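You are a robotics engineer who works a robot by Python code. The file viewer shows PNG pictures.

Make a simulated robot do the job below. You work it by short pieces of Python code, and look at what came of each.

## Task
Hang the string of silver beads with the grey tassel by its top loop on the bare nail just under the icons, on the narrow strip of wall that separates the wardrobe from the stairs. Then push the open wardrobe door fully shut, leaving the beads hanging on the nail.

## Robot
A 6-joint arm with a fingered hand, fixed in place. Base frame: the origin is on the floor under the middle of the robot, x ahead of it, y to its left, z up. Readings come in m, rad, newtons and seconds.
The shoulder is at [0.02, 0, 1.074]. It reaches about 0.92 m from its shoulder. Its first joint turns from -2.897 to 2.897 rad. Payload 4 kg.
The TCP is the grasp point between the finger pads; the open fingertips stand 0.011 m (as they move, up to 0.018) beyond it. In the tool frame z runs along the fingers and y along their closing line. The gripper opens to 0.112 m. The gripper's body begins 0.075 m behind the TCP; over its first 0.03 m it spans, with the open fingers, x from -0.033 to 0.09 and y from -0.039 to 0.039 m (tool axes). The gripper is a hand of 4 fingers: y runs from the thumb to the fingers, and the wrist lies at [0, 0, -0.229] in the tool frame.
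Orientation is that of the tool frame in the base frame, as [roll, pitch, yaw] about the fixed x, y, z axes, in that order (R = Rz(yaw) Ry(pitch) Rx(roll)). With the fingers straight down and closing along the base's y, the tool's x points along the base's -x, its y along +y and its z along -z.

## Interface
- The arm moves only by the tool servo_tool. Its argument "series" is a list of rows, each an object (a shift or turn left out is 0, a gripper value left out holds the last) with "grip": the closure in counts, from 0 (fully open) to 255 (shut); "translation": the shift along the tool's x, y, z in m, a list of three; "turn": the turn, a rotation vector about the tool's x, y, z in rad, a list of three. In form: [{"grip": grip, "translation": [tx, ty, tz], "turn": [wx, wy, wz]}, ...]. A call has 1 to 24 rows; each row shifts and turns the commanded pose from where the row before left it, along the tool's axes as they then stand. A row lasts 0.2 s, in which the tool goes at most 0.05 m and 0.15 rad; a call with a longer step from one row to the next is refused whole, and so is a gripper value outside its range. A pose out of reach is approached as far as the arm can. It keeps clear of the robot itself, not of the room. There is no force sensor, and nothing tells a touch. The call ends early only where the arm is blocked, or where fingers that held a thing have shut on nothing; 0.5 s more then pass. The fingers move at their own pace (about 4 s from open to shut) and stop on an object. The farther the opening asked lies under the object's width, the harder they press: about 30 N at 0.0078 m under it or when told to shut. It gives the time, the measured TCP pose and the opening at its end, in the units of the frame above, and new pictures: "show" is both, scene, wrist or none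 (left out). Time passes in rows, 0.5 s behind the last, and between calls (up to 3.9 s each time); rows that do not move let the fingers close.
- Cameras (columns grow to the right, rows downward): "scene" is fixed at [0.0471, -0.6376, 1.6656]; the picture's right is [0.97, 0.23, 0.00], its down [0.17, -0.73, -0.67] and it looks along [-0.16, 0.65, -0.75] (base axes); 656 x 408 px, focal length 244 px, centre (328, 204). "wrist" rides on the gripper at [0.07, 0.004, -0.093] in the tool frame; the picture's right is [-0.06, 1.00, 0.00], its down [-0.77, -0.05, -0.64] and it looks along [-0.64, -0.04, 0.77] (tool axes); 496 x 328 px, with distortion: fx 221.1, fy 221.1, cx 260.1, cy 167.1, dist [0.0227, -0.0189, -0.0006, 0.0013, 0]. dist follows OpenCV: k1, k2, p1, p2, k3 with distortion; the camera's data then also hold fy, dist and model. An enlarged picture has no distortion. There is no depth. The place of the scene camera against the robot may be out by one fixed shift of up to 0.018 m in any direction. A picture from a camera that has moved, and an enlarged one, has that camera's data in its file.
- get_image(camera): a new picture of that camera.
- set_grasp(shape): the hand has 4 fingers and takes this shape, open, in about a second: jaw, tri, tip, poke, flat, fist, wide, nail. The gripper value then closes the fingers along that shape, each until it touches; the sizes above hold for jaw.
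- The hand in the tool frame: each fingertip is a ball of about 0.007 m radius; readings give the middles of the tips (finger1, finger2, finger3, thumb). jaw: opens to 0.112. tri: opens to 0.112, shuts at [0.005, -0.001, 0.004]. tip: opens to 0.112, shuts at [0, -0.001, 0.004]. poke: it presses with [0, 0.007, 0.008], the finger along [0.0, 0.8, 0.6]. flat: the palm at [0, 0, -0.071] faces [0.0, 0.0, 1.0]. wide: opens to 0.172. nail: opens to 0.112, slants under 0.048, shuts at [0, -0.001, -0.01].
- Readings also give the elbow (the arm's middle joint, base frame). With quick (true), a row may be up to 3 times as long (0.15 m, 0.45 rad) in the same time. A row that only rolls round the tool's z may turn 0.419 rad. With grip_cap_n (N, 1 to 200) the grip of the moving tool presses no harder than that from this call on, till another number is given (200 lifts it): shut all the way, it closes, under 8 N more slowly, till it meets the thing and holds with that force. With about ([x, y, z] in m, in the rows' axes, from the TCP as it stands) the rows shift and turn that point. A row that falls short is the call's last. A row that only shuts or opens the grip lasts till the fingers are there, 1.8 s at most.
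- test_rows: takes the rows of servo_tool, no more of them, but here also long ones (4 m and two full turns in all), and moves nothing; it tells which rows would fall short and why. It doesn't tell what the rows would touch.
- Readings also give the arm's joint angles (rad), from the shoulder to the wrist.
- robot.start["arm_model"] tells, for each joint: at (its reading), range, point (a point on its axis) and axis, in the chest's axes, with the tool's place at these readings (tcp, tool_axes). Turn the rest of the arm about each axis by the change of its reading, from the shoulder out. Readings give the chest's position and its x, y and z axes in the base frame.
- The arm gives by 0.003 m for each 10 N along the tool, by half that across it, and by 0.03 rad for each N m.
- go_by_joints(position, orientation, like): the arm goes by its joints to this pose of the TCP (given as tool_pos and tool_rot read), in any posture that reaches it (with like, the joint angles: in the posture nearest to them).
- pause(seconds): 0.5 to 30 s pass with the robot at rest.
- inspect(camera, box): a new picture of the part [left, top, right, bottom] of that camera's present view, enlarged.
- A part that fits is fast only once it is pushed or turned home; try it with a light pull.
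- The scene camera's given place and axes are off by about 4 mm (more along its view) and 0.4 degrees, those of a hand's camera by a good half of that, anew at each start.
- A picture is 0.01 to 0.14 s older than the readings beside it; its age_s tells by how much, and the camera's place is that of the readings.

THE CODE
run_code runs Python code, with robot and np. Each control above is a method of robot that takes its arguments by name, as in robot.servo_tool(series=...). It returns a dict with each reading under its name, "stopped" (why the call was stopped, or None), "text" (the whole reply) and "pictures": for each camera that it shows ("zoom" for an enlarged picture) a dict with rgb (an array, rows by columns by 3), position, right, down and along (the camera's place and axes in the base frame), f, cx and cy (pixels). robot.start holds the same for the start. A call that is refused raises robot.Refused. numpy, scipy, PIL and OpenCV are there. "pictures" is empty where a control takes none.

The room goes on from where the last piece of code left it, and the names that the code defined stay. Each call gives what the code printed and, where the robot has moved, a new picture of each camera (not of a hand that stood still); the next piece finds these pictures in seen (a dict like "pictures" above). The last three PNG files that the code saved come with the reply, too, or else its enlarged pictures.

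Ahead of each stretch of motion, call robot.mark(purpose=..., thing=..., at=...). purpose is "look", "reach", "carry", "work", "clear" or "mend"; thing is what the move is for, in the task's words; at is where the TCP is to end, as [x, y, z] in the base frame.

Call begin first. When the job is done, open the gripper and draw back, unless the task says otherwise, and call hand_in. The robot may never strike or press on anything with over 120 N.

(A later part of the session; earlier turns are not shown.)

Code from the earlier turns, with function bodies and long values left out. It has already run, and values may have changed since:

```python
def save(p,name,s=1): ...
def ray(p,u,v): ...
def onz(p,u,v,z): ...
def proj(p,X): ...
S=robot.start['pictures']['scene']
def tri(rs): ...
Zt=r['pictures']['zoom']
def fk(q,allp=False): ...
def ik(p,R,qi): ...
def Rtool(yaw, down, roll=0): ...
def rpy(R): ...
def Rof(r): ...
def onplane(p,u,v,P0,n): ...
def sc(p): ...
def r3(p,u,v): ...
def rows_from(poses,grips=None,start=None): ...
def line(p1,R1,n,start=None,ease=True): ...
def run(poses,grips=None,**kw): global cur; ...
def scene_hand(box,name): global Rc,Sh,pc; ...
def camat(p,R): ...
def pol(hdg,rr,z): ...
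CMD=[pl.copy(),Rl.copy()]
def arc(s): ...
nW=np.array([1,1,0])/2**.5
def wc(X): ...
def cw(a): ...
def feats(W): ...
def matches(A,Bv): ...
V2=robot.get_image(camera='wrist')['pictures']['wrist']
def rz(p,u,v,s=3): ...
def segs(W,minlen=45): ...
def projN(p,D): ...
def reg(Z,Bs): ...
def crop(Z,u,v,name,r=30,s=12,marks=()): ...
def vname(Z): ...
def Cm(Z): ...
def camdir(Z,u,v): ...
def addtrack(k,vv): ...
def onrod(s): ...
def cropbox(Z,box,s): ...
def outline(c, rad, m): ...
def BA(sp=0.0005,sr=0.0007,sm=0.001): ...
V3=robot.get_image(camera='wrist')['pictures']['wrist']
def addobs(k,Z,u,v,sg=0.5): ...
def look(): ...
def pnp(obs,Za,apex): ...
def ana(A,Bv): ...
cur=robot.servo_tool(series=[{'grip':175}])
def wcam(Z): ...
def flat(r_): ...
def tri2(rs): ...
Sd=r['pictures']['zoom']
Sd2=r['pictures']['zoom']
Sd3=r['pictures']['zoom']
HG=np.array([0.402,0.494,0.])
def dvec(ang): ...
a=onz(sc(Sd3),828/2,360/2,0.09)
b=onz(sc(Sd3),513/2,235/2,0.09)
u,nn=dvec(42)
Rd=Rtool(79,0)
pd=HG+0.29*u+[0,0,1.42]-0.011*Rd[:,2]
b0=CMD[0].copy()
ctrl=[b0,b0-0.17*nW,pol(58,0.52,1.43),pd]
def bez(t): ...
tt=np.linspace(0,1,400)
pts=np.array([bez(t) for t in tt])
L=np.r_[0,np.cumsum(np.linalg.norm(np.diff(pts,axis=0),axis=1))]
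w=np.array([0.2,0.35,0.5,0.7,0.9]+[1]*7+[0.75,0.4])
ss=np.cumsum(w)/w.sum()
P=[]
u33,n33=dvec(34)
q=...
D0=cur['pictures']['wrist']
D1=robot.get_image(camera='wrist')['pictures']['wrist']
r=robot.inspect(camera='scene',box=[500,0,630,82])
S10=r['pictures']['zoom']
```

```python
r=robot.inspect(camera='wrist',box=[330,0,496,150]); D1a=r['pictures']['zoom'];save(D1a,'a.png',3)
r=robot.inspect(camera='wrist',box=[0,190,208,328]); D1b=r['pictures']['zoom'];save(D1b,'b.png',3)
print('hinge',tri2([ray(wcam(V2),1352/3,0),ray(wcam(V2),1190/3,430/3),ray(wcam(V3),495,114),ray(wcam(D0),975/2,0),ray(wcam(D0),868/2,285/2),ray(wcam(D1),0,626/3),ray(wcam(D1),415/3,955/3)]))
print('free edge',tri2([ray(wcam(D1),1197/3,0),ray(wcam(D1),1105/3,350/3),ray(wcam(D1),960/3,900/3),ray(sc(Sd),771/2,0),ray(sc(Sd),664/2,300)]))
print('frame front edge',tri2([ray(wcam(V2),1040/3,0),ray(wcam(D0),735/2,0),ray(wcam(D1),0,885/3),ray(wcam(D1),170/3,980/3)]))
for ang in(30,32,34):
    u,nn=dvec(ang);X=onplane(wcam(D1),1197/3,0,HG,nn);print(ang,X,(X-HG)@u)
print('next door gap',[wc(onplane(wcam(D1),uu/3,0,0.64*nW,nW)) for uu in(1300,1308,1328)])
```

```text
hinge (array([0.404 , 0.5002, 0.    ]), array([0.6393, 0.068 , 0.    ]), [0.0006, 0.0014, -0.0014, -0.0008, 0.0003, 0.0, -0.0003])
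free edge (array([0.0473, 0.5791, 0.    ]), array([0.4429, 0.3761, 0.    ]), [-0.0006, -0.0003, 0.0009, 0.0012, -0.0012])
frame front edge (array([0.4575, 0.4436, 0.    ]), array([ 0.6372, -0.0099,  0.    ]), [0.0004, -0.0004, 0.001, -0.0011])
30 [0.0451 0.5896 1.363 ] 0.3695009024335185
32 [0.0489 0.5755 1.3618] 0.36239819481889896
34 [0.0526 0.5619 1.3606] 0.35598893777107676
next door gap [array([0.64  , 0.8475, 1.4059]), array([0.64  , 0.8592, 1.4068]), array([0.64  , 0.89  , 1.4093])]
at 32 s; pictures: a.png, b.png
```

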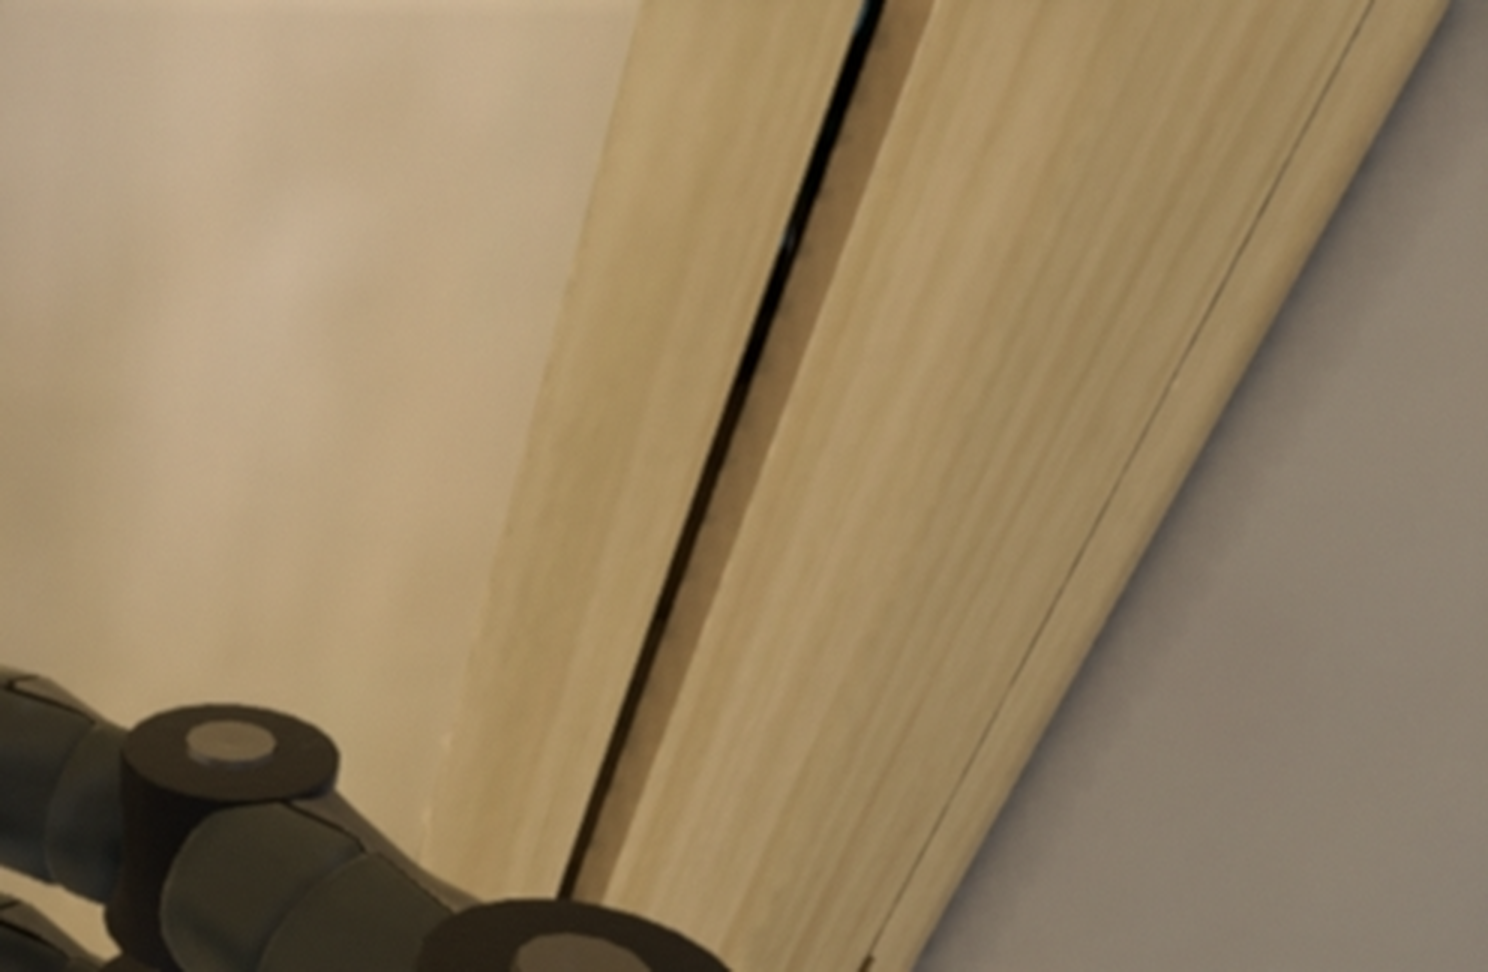

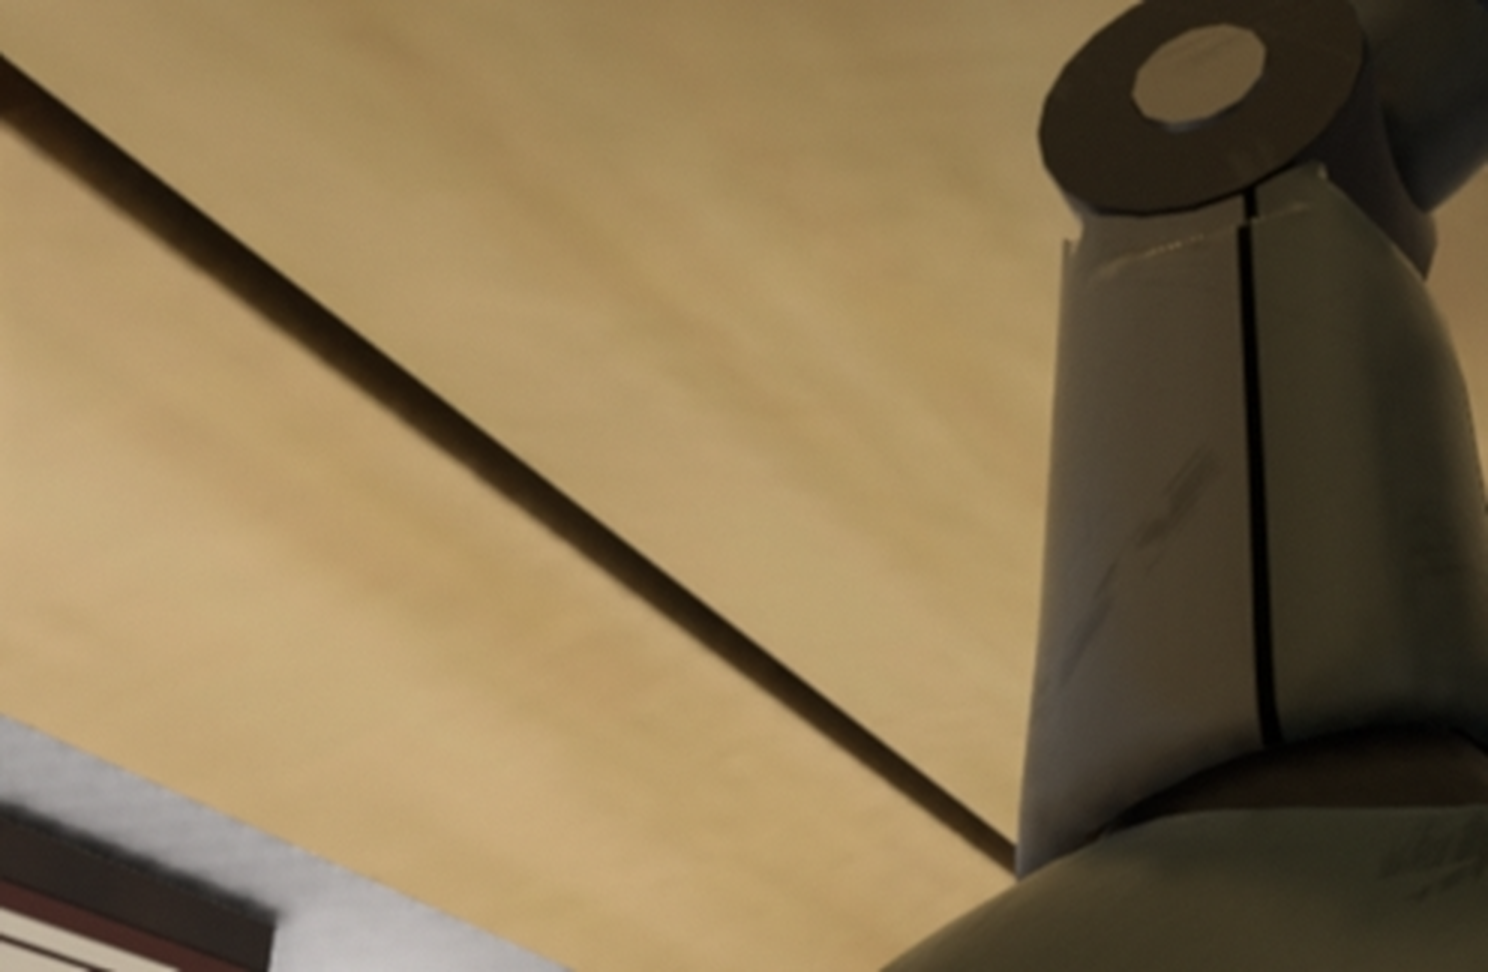

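```python
HG=cw([0.638,0.069,0])
def doorpose(ang,yaw):
    u,nn=dvec(ang);R=Rtool(yaw,0)
    ext=max((R@np.array(t))@nn+rr for t,rr in (([0,-0.015,0.0034],0.008),([0,0.014,0.005],0.007)))
    return HG+0.29*u+[0,0,1.42]-ext*nn,R
w=np.array([0.6,0.8,0.7,0.7,0.9]+[1]*6+[0.8,0.6,0.35]);ss=np.cumsum(w)/w.sum()
P=[doorpose(42.5-39.5*s_,79-21*s_**1.3) for s_ in ss]
q=np.array(cur['joint angles'])
for a,b in P: q,e=ik(a,b,q);print(wc(a),q,round(e,4))
t=robot.test_rows(series=rows_from(P));print(t['text'])
if t['text'].startswith('every'):
    robot.mark(purpose='work',thing='wardrobe door',at=P[-1][0].tolist())
    run(P)
    D2=robot.get_image(camera='wrist')['pictures']['wrist'];save(D2,'b.png',3)
    r=robot.inspect(camera='scene',box=[330,0,560,143]); S11=r['pictures']['zoom'];save(S11,'c.png',2)
    r=robot.inspect(camera='scene',box=[360,220,440,270]); S12=r['pictures']['zoom'];save(S12,'a.png',2)
```

```text
[0.4395 0.2809 1.42  ] [-1.4226 -0.1251  0.      1.966   0.0536 -0.2698 -1.5565] 0.0
[0.4503 0.2905 1.42  ] [-1.4504 -0.0872  0.      1.9289  0.099  -0.2696 -1.5443] 0.0
[0.4601 0.2984 1.42  ] [-1.4728 -0.0536  0.      1.8944  0.1393 -0.2676 -1.5337] 0.0
[0.4702 0.3059 1.42  ] [-1.4926 -0.0194  0.      1.8581  0.1787 -0.2639 -1.5237] 0.0
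[0.4836 0.3148 1.42  ] [-1.5145  0.0252  0.      1.8084  0.2275 -0.2564 -1.5121] 0.0
[0.4991 0.3238 1.42  ] [-1.5341  0.0755  0.      1.7494  0.2789 -0.2448 -1.5015] 0.0
[0.5143 0.3316 1.42  ] [-1.5502  0.1249  0.      1.6884  0.3282 -0.2301 -1.4933] 0.0
[0.53   0.3384 1.42  ] [-1.5626  0.1752  0.      1.6229  0.3751 -0.2121 -1.4881] 0.0
[0.546  0.3443 1.42  ] [-1.5717  0.2268  0.      1.5526  0.4197 -0.191  -1.4863] 0.0
[0.5625 0.3493 1.42  ] [-1.5779  0.2797  0.      1.4767  0.4623 -0.1666 -1.4884] 0.0
[0.5792 0.3533 1.42  ] [-1.5815  0.3343  0.      1.3947  0.5033 -0.1389 -1.4947] 0.0
[0.5927 0.3558 1.42  ] [-1.5828  0.3795  0.      1.3238  0.5352 -0.1142 -1.5033] 0.0
[0.6029 0.3572 1.42  ] [-1.5829  0.4145  0.      1.267   0.5588 -0.0941 -1.5121] 0.0
[0.6089 0.3579 1.42  ] [-1.5827  0.4355  0.      1.2322  0.5724 -0.0817 -1.5183] 0.0
every row is in reach
fingertips at the last pose, as now bent (base frame): [[0.17, 0.696, 1.4], [0.171, 0.695, 1.419], [0.17, 0.696, 1.438], [0.193, 0.679, 1.419]]
time: 35.3
tool_pos: [0.1779, 0.6842, 1.4183]
tool_rot: [-0.552, 1.568, 0.457]
finger_gap: 0.0126
shape: jaw
fingertips: [[0.0192, 0.0128, 0.0051], [-0.0005, 0.0136, 0.0051], [-0.0188, 0.0133, 0.005], [-0.0003, -0.0152, 0.0034]]
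joint angles: [-1.581, 0.438, 0.0, 1.232, 0.574, -0.087, -1.518]
elbow: [0.0151, 0.1994, 1.4087]
joints allow a turn about the tool's z of: [4.538, -1.396]
chest position: [-0.0004, 0.0008, 1.0748]
chest axes: [[1.0, 0.0, 0.0], [0.0, 1.0, -0.0001], [0.0, 0.0001, 1.0]]
stopped None err [ 0.0004  0.0006 -0.0017] [ 0.0033 -0.0024 -0.0015]
at 35 s; pictures: scene, wrist, b.png, c.png, a.png
```

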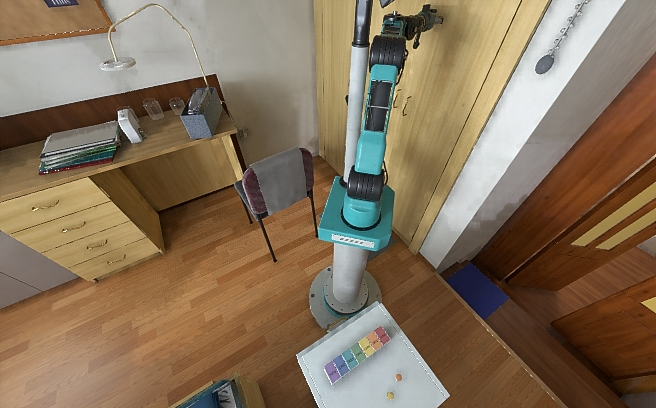

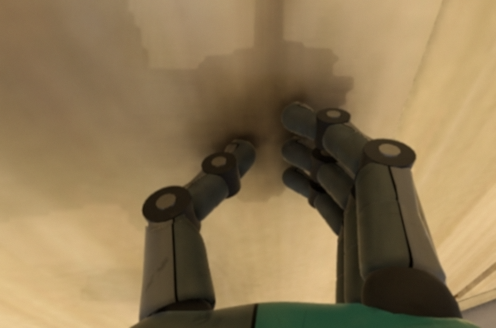

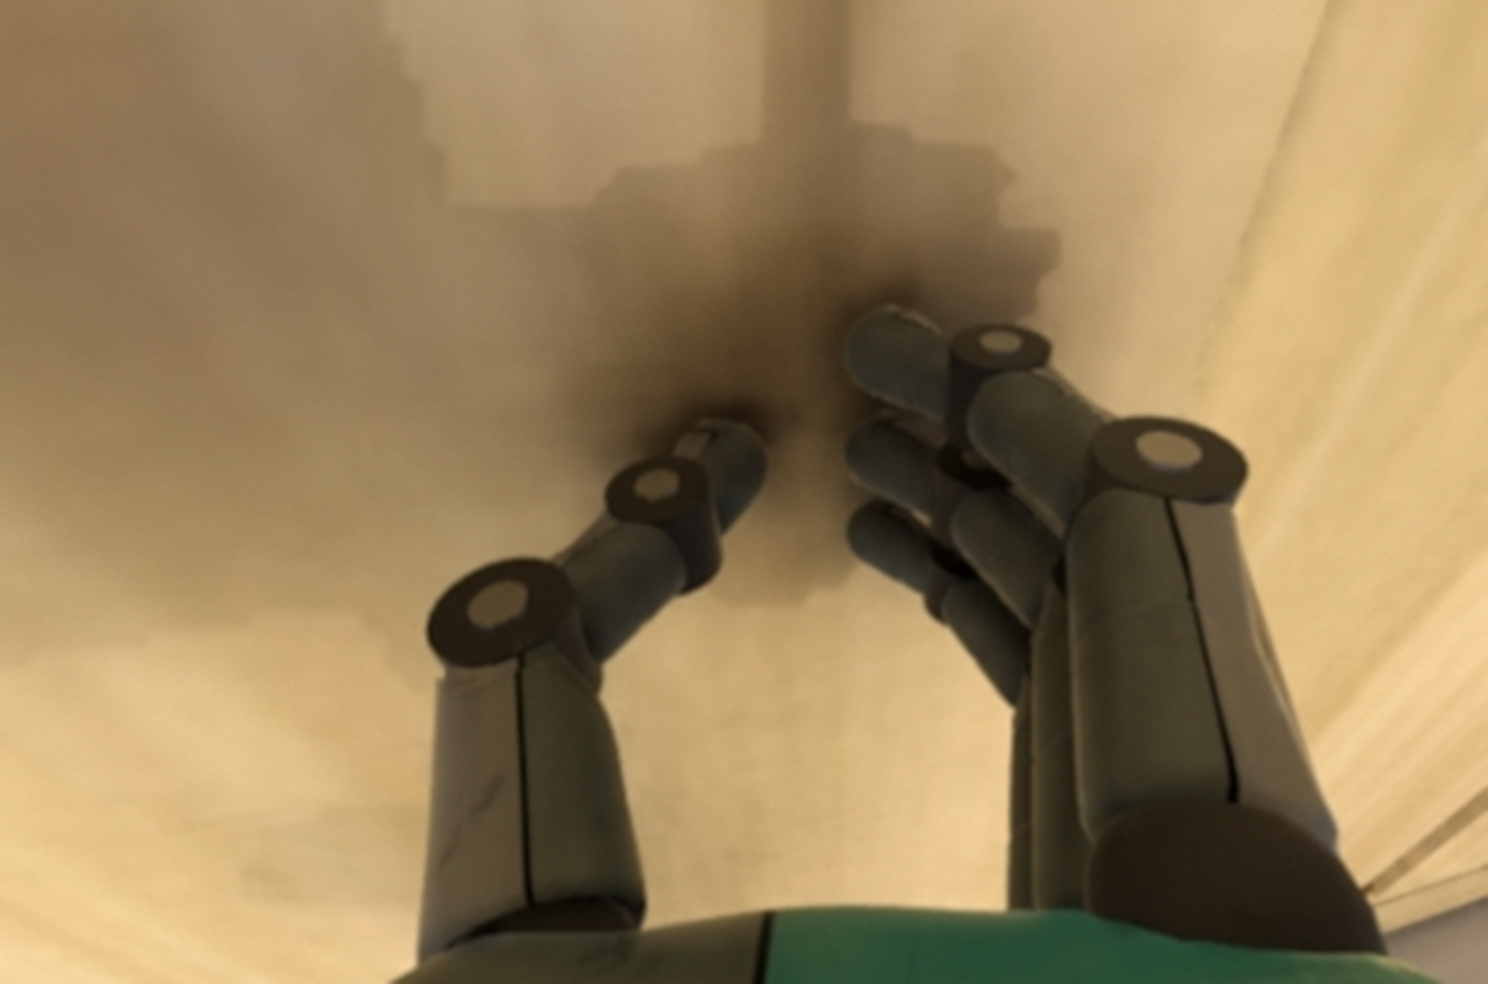

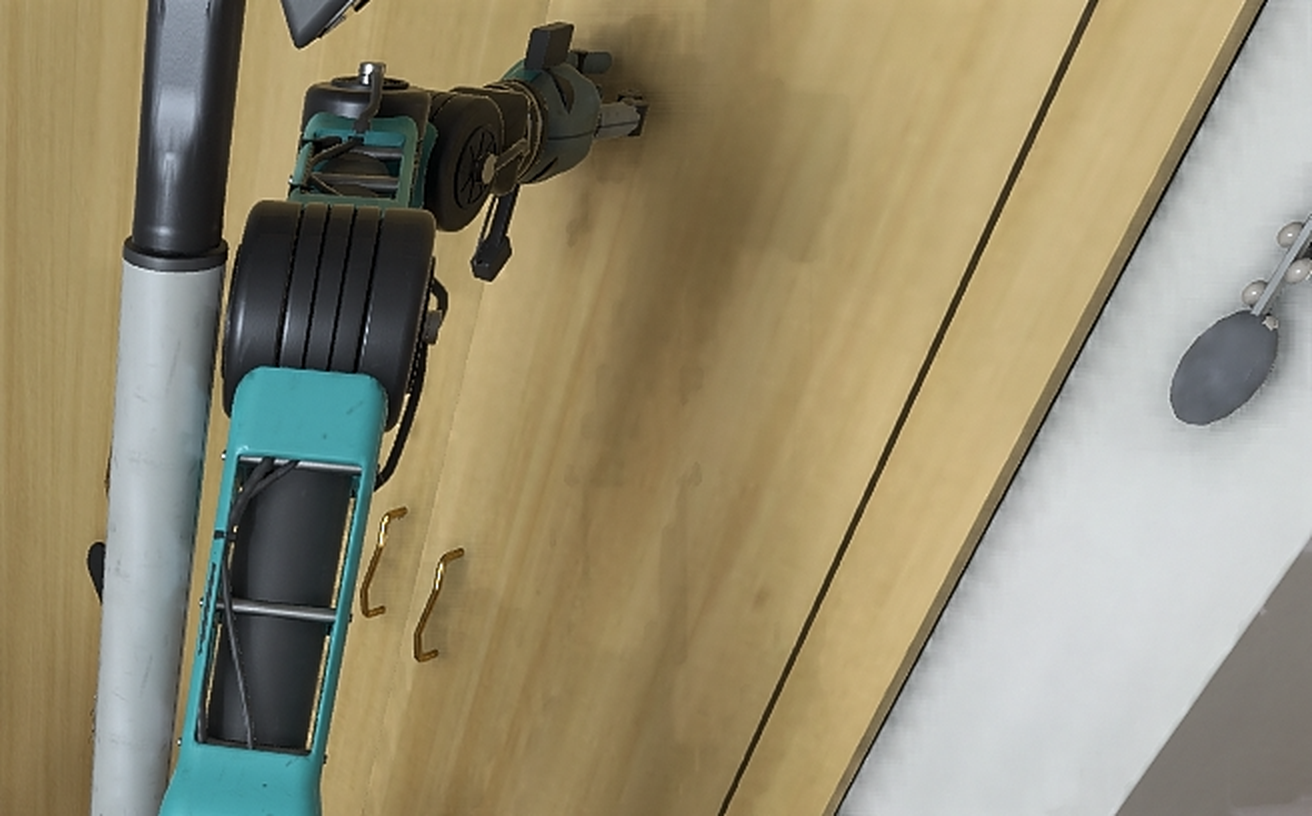

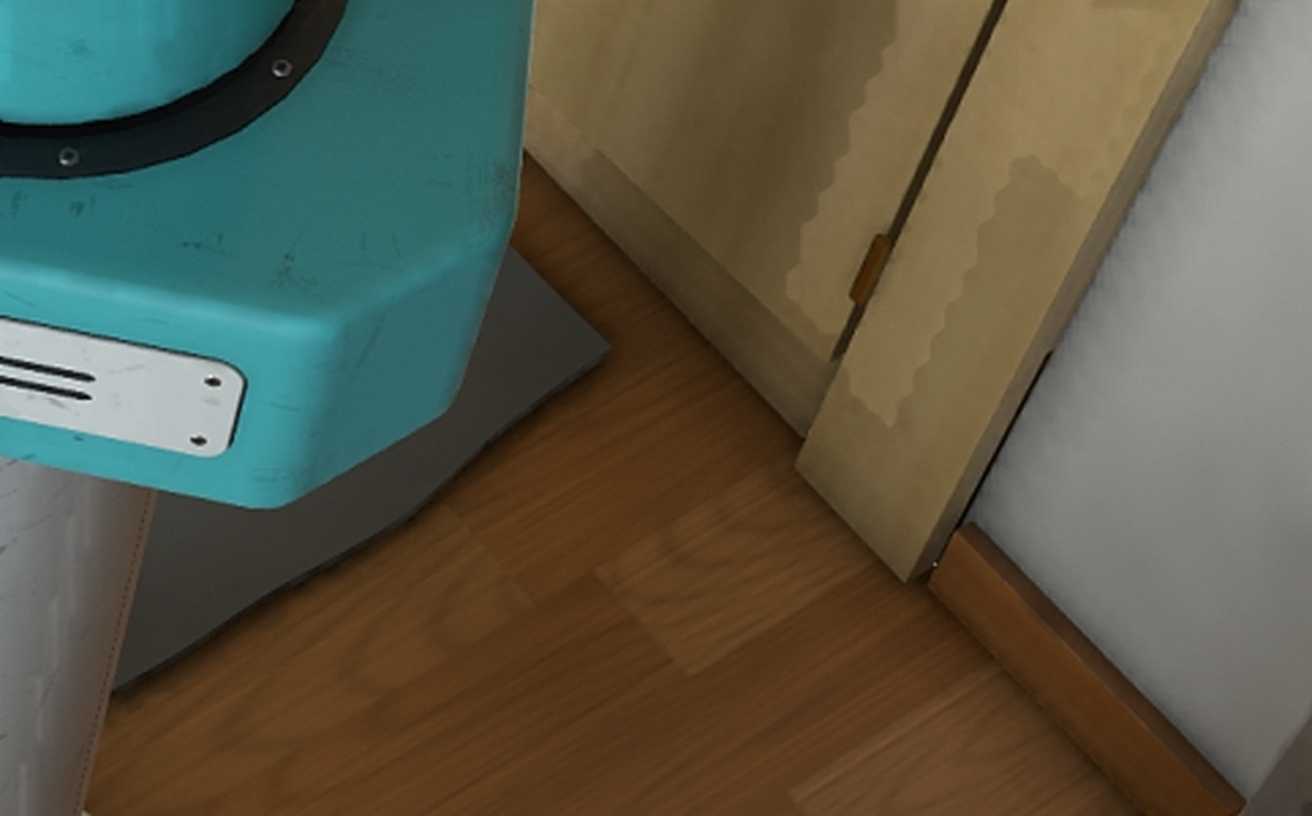

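```python
def hdg2(Z,a,b,s=2,z=0.09):
    A=onz(sc(Z),a[0]/s,a[1]/s,z);Bq=onz(sc(Z),b[0]/s,b[1]/s,z);return np.degrees(np.arctan2(*(Bq-A)[[1,0]]))
print('door',hdg2(S12,(830,359),(529,87)),'plinth',hdg2(S12,(803,438),(526,150)))
o,d=flat(ray(wcam(D2),1330/3,0))
for Wd in (0.36,0.365):
    f=o-HG;bq=f@d;tq=-bq+np.sqrt(bq*bq-(f@f-Wd**2));print(Wd,wc(o+tq*d))
r=robot.inspect(camera='scene',box=[378,85,424,120]); S13=r['pictures']['zoom'];save(S13,'a.png',2)
```

```text
door 139.1038691782963 plinth 134.88552546746016
0.36 [0.6096 0.4279 0.    ]
0.365 [0.6147 0.4333 0.    ]
at 35 s; pictures: a.png
```

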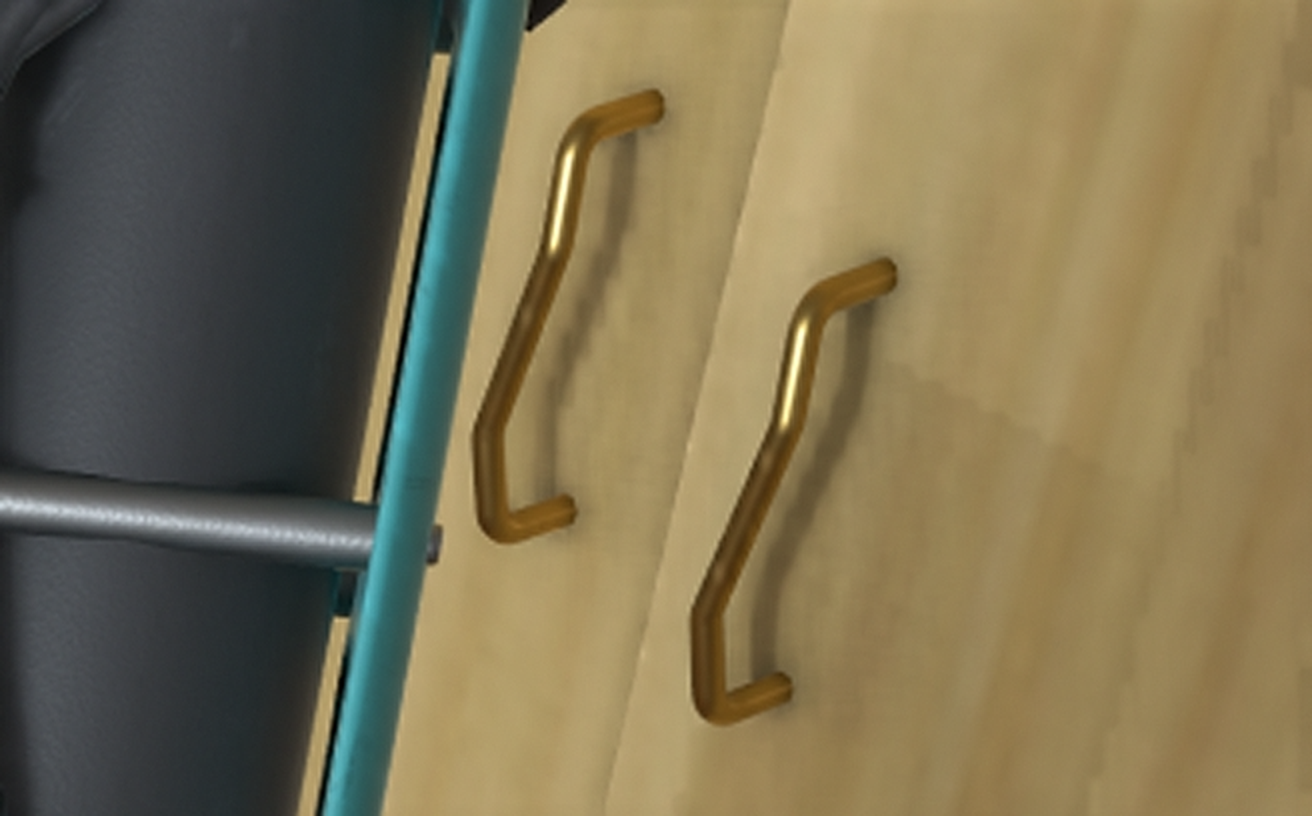

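```python
def handles(Z,pts):
    for a,b in pts:
        A=onplane(sc(Z),a[0]/2,a[1]/2,0.642*nW,nW);Bq=onz(sc(Z),b[0]/2,b[1]/2,A[2]);print(wc(A),wc(Bq),'proud',round((A-Bq)@nW,4))
handles(S13,[((657,105),(889,274)),((570,510),(785,688))])
```

```text
[0.642  0.4853 1.0786] [0.6258 0.3916 1.0786] proud 0.0162
[0.642  0.4846 0.9789] [0.6254 0.3908 0.9789] proud 0.0166
at 35 s; pictures: none, as the robot has not moved
```

```python
b0=CMD[0].copy();Rk=CMD[1].copy()
P=[(b0+cw([a,0.001*a/0.02,0]),Rk) for a in(0.005,0.010,0.014,0.017,0.0195)]
robot.mark(purpose='work',thing='wardrobe door',at=P[-1][0].tolist())
run(P);print(wc(np.array(cur['tool_pos'])),wc(CMD[0]))
D3=robot.get_image(camera='wrist')['pictures']['wrist'];save(D3,'b.png',3)
r=robot.inspect(camera='scene',box=[378,85,424,120]); S14=r['pictures']['zoom'];save(S14,'a.png',2)
r=robot.inspect(camera='scene',box=[360,220,440,270]); S15=r['pictures']['zoom'];save(S15,'c.png',2)
```

```text
time: 36.5
tool_pos: [0.19, 0.6953, 1.4191]
tool_rot: [0.065, 1.57, 1.073]
finger_gap: 0.0134
shape: jaw
fingertips: [[0.0192, 0.0128, 0.0051], [-0.0005, 0.0136, 0.0051], [-0.0188, 0.0133, 0.005], [0.0002, -0.0134, 0.0016]]
joint angles: [-1.555, 0.476, 0.0, 1.168, 0.55, -0.065, -1.532]
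elbow: [0.0238, 0.2108, 1.404]
joints allow a turn about the tool's z of: [4.538, -1.396]
chest position: [-0.0005, 0.0004, 1.0748]
chest axes: [[1.0, 0.0, 0.0001], [0.0, 1.0, 0.0003], [-0.0001, -0.0003, 1.0]]
stopped None err [-0.0006 -0.0028 -0.0009] [ 0.0043 -0.0008  0.0001]
[0.626  0.3573 1.4191] [0.6284 0.3588 1.42  ]
at 36 s; pictures: scene, wrist, b.png, a.png, c.png
```

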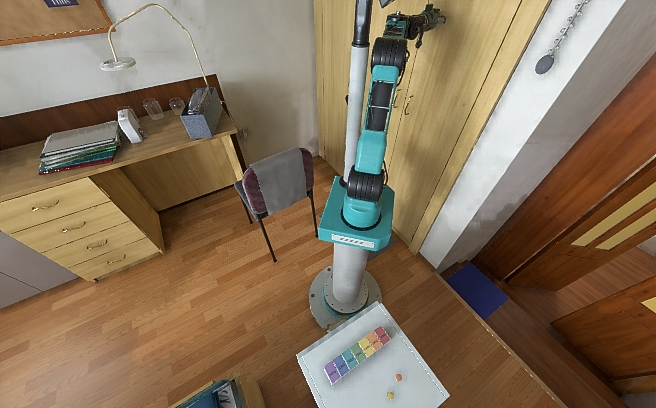

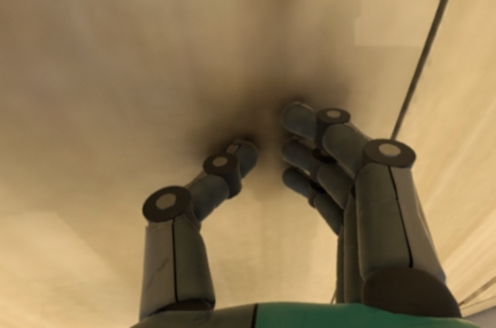

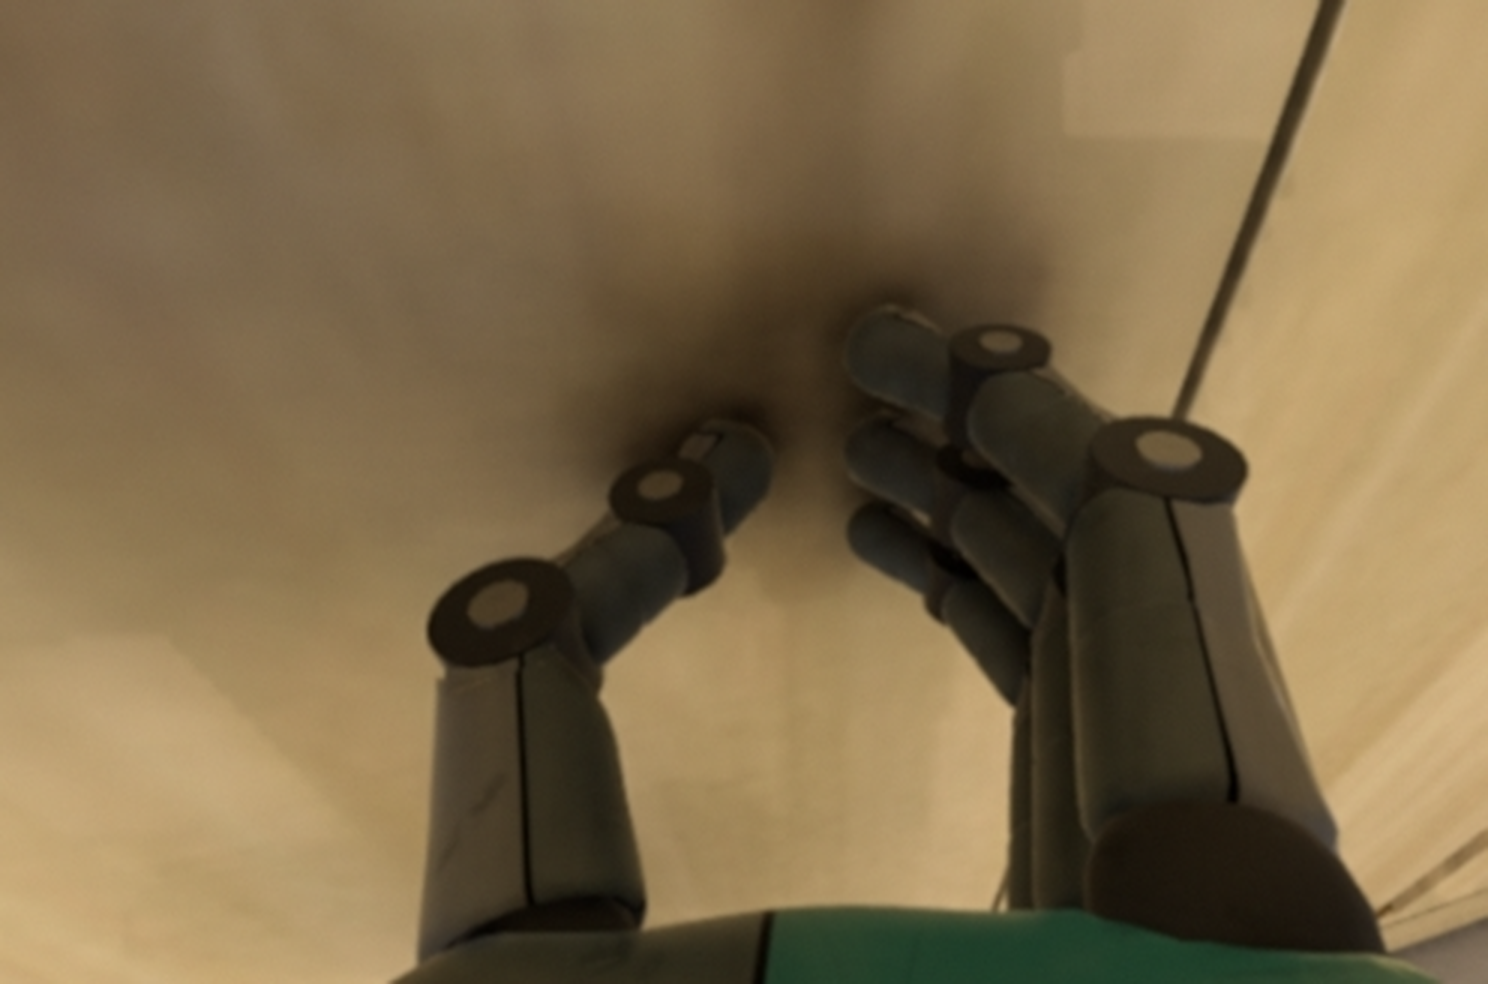

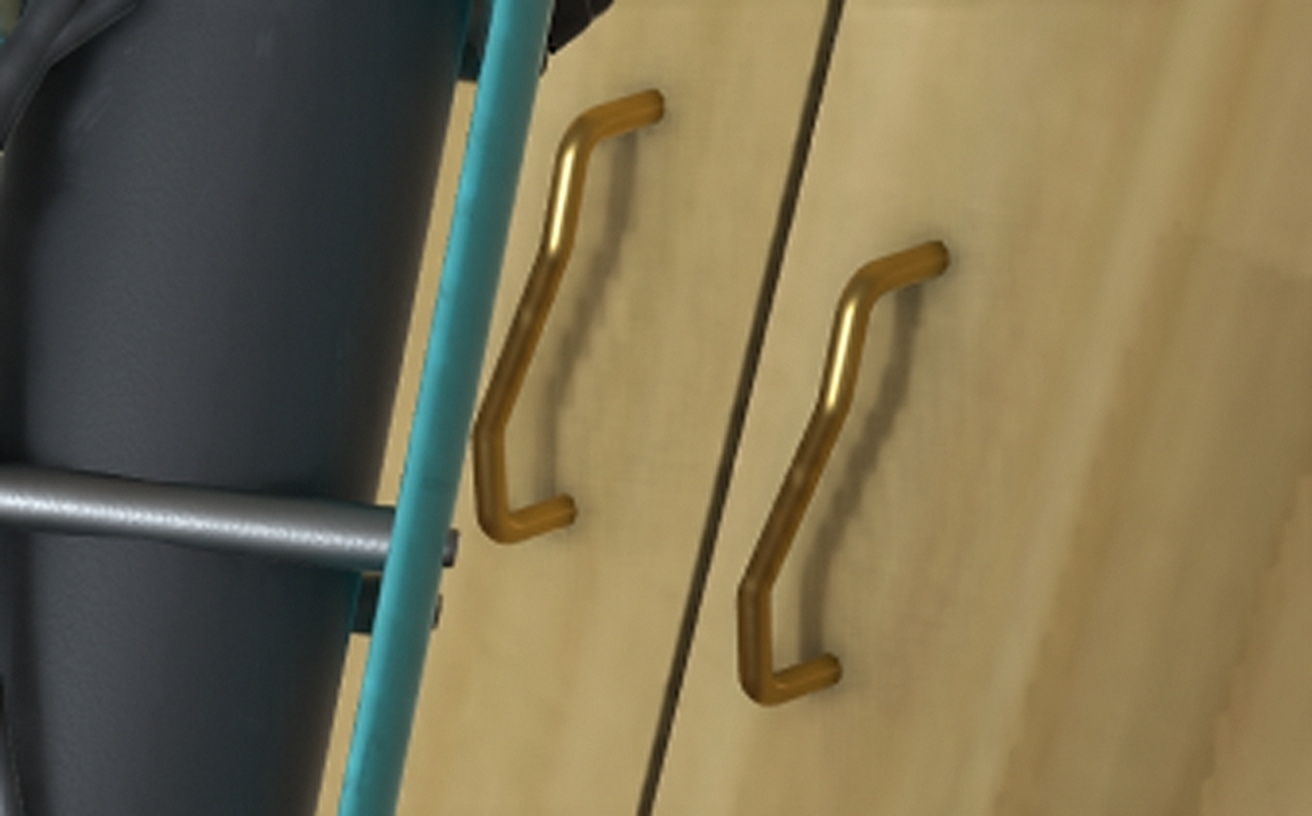

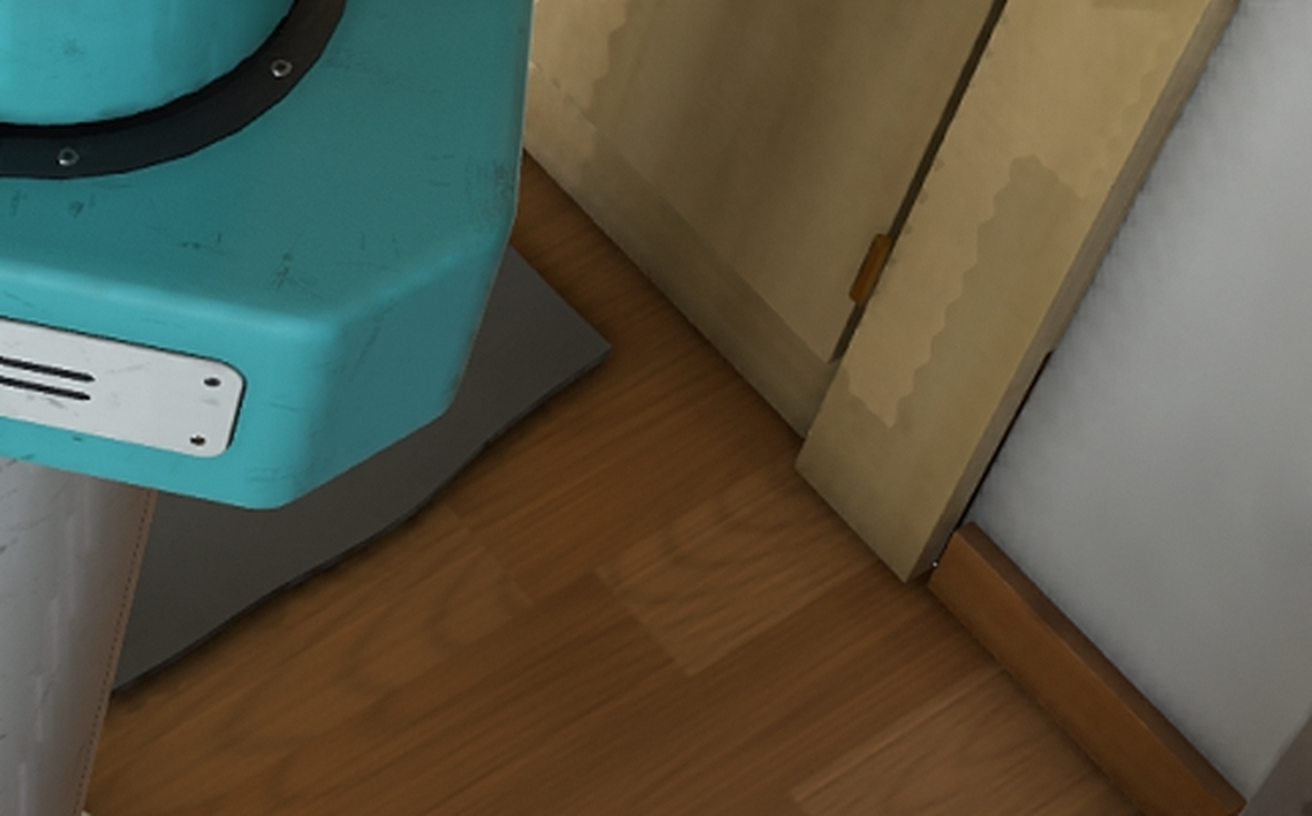

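```python
handles(S14,[((657,105),(941,256)),((570,510),(834,668))])
print('door',hdg2(S15,(830,359),(530,62)),'plinth',hdg2(S15,(803,438),(526,150)))
print([wc(onplane(wcam(D3),uu/3,0,0.638*nW,nW)) for uu in(1320,1345)])
print([wc(onplane(sc(S14),uu/2,0,0.642*nW,nW)) for uu in(828,845)])
print([wc(onplane(sc(S15),uu/2,0,0.648*nW,nW)) for uu in(994,1008)])
```

```text
[0.642  0.4853 1.0786] [0.6424 0.3921 1.0786] proud -0.0004
[0.642  0.4846 0.9789] [0.6423 0.3917 0.9789] proud -0.0003
door 135.8718165958873 plinth 134.88552546746016
[array([0.638 , 0.4394, 1.3594]), array([0.638 , 0.4439, 1.3596])]
[array([0.642 , 0.4417, 1.118 ]), array([0.642 , 0.4369, 1.1197])]
[array([0.648 , 0.067 , 0.3594]), array([0.648 , 0.0615, 0.3654])]
at 36 s; pictures: none, as the robot has not moved
```

```python
pe=pol(73,0.55,1.42);Re=Rtool(62,0)
P=line(pe,Re,14)
q=np.array(cur['joint angles'])
for a,b in P: q,e=ik(a,b,q)
print(q,e,wc(pe))
robot.mark(purpose='clear',thing='wardrobe door',at=pe.tolist())
run(P,[None,None]+[0]*12)
r=robot.inspect(camera='scene',box=[378,85,424,120]); S16=r['pictures']['zoom'];save(S16,'a.png',2)
r=robot.inspect(camera='scene',box=[500,0,630,82]); S17=r['pictures']['zoom'];save(S17,'b.png',1.5)
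r=robot.inspect(camera='scene',box=[280,290,460,408]); S18=r['pictures']['zoom'];save(ana(Zt,S18),'c.png',1.5)
```

```text
[-1.5084 -0.0101  0.      1.8534  0.4406 -0.2476 -1.4558] 8.489063512892017e-14 [0.4998 0.2441 1.42  ]
time: 39.7
tool_pos: [0.1824, 0.525, 1.4197]
tool_rot: [-0.086, 1.567, 0.99]
finger_gap: 0.1118
shape: jaw
fingertips: [[0.0193, 0.0635, 0.0049], [-0.0006, 0.0635, 0.004], [-0.0195, 0.0629, 0.0042], [-0.0004, -0.0635, 0.0016]]
joint angles: [-1.504, -0.009, 0.0, 1.857, 0.442, -0.257, -1.454]
elbow: [0.0219, 0.0324, 1.4644]
joints allow a turn about the tool's z of: [4.363, -1.396]
chest position: [-0.0004, 0.0006, 1.0748]
chest axes: [[1.0, 0.0, 0.0], [0.0, 1.0, 0.0001], [0.0, -0.0001, 1.0]]
stopped None err [ 0.0016 -0.001  -0.0003] [ 0.0061 -0.0038 -0.0003]
at 40 s; pictures: scene, wrist, a.png, b.png, c.png
```

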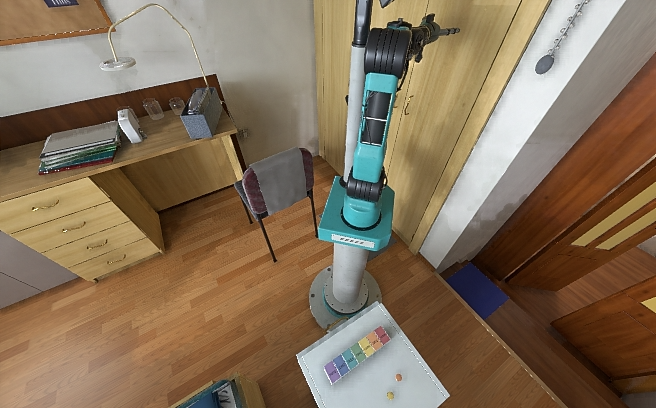

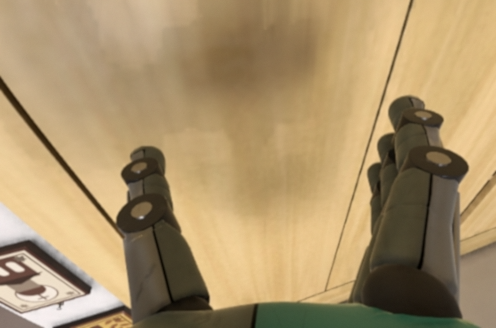

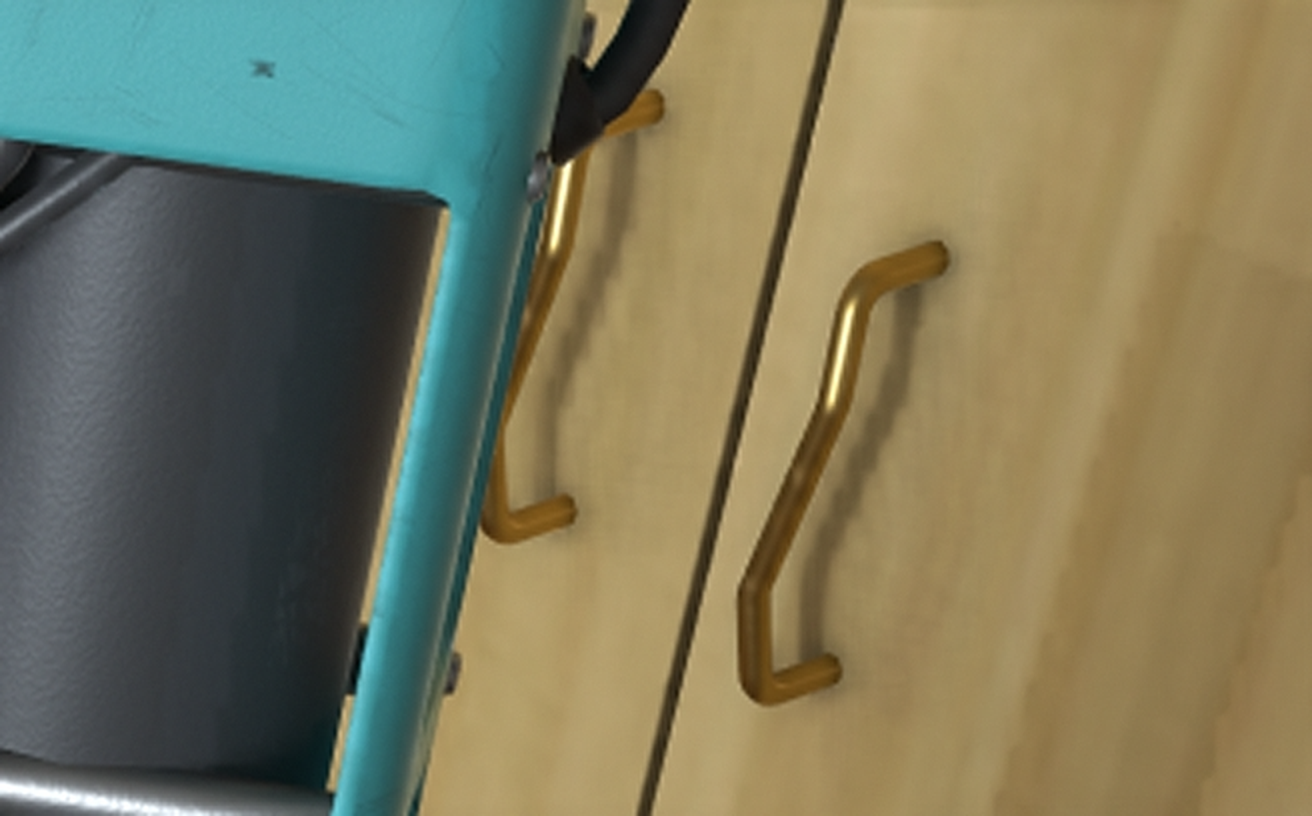

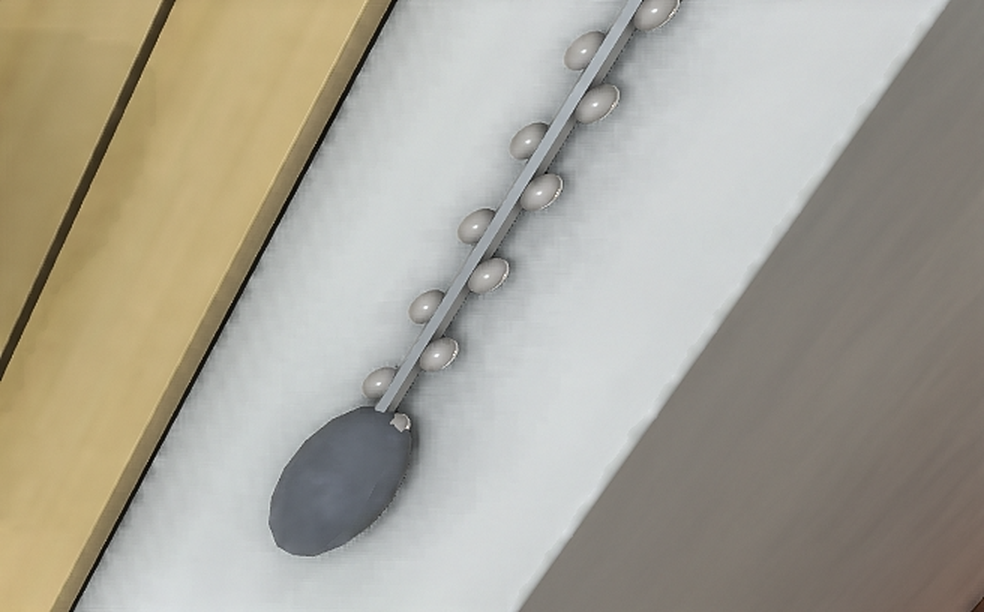

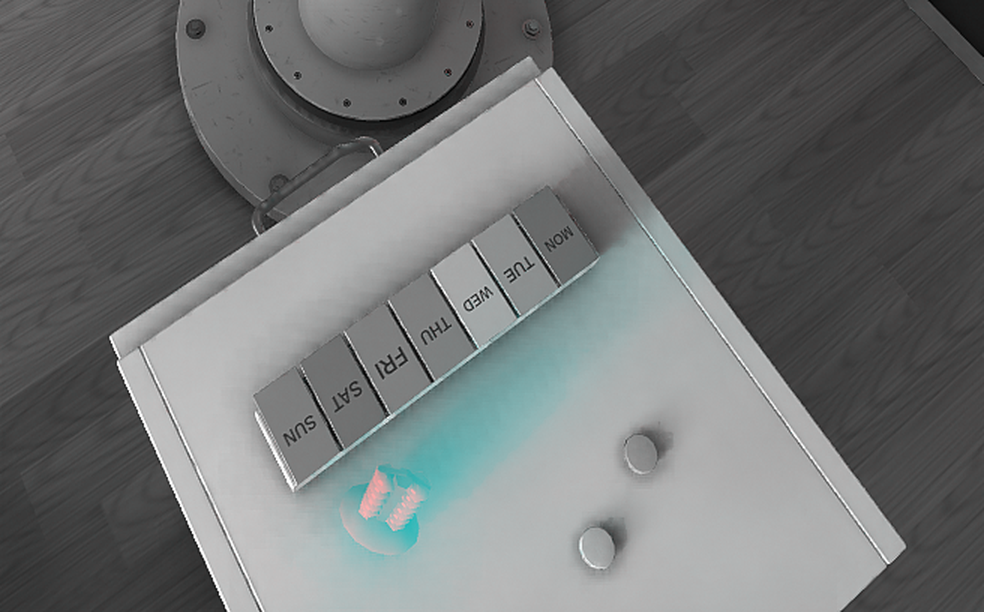

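Request:
hand_in()

```text
Handed in.
```

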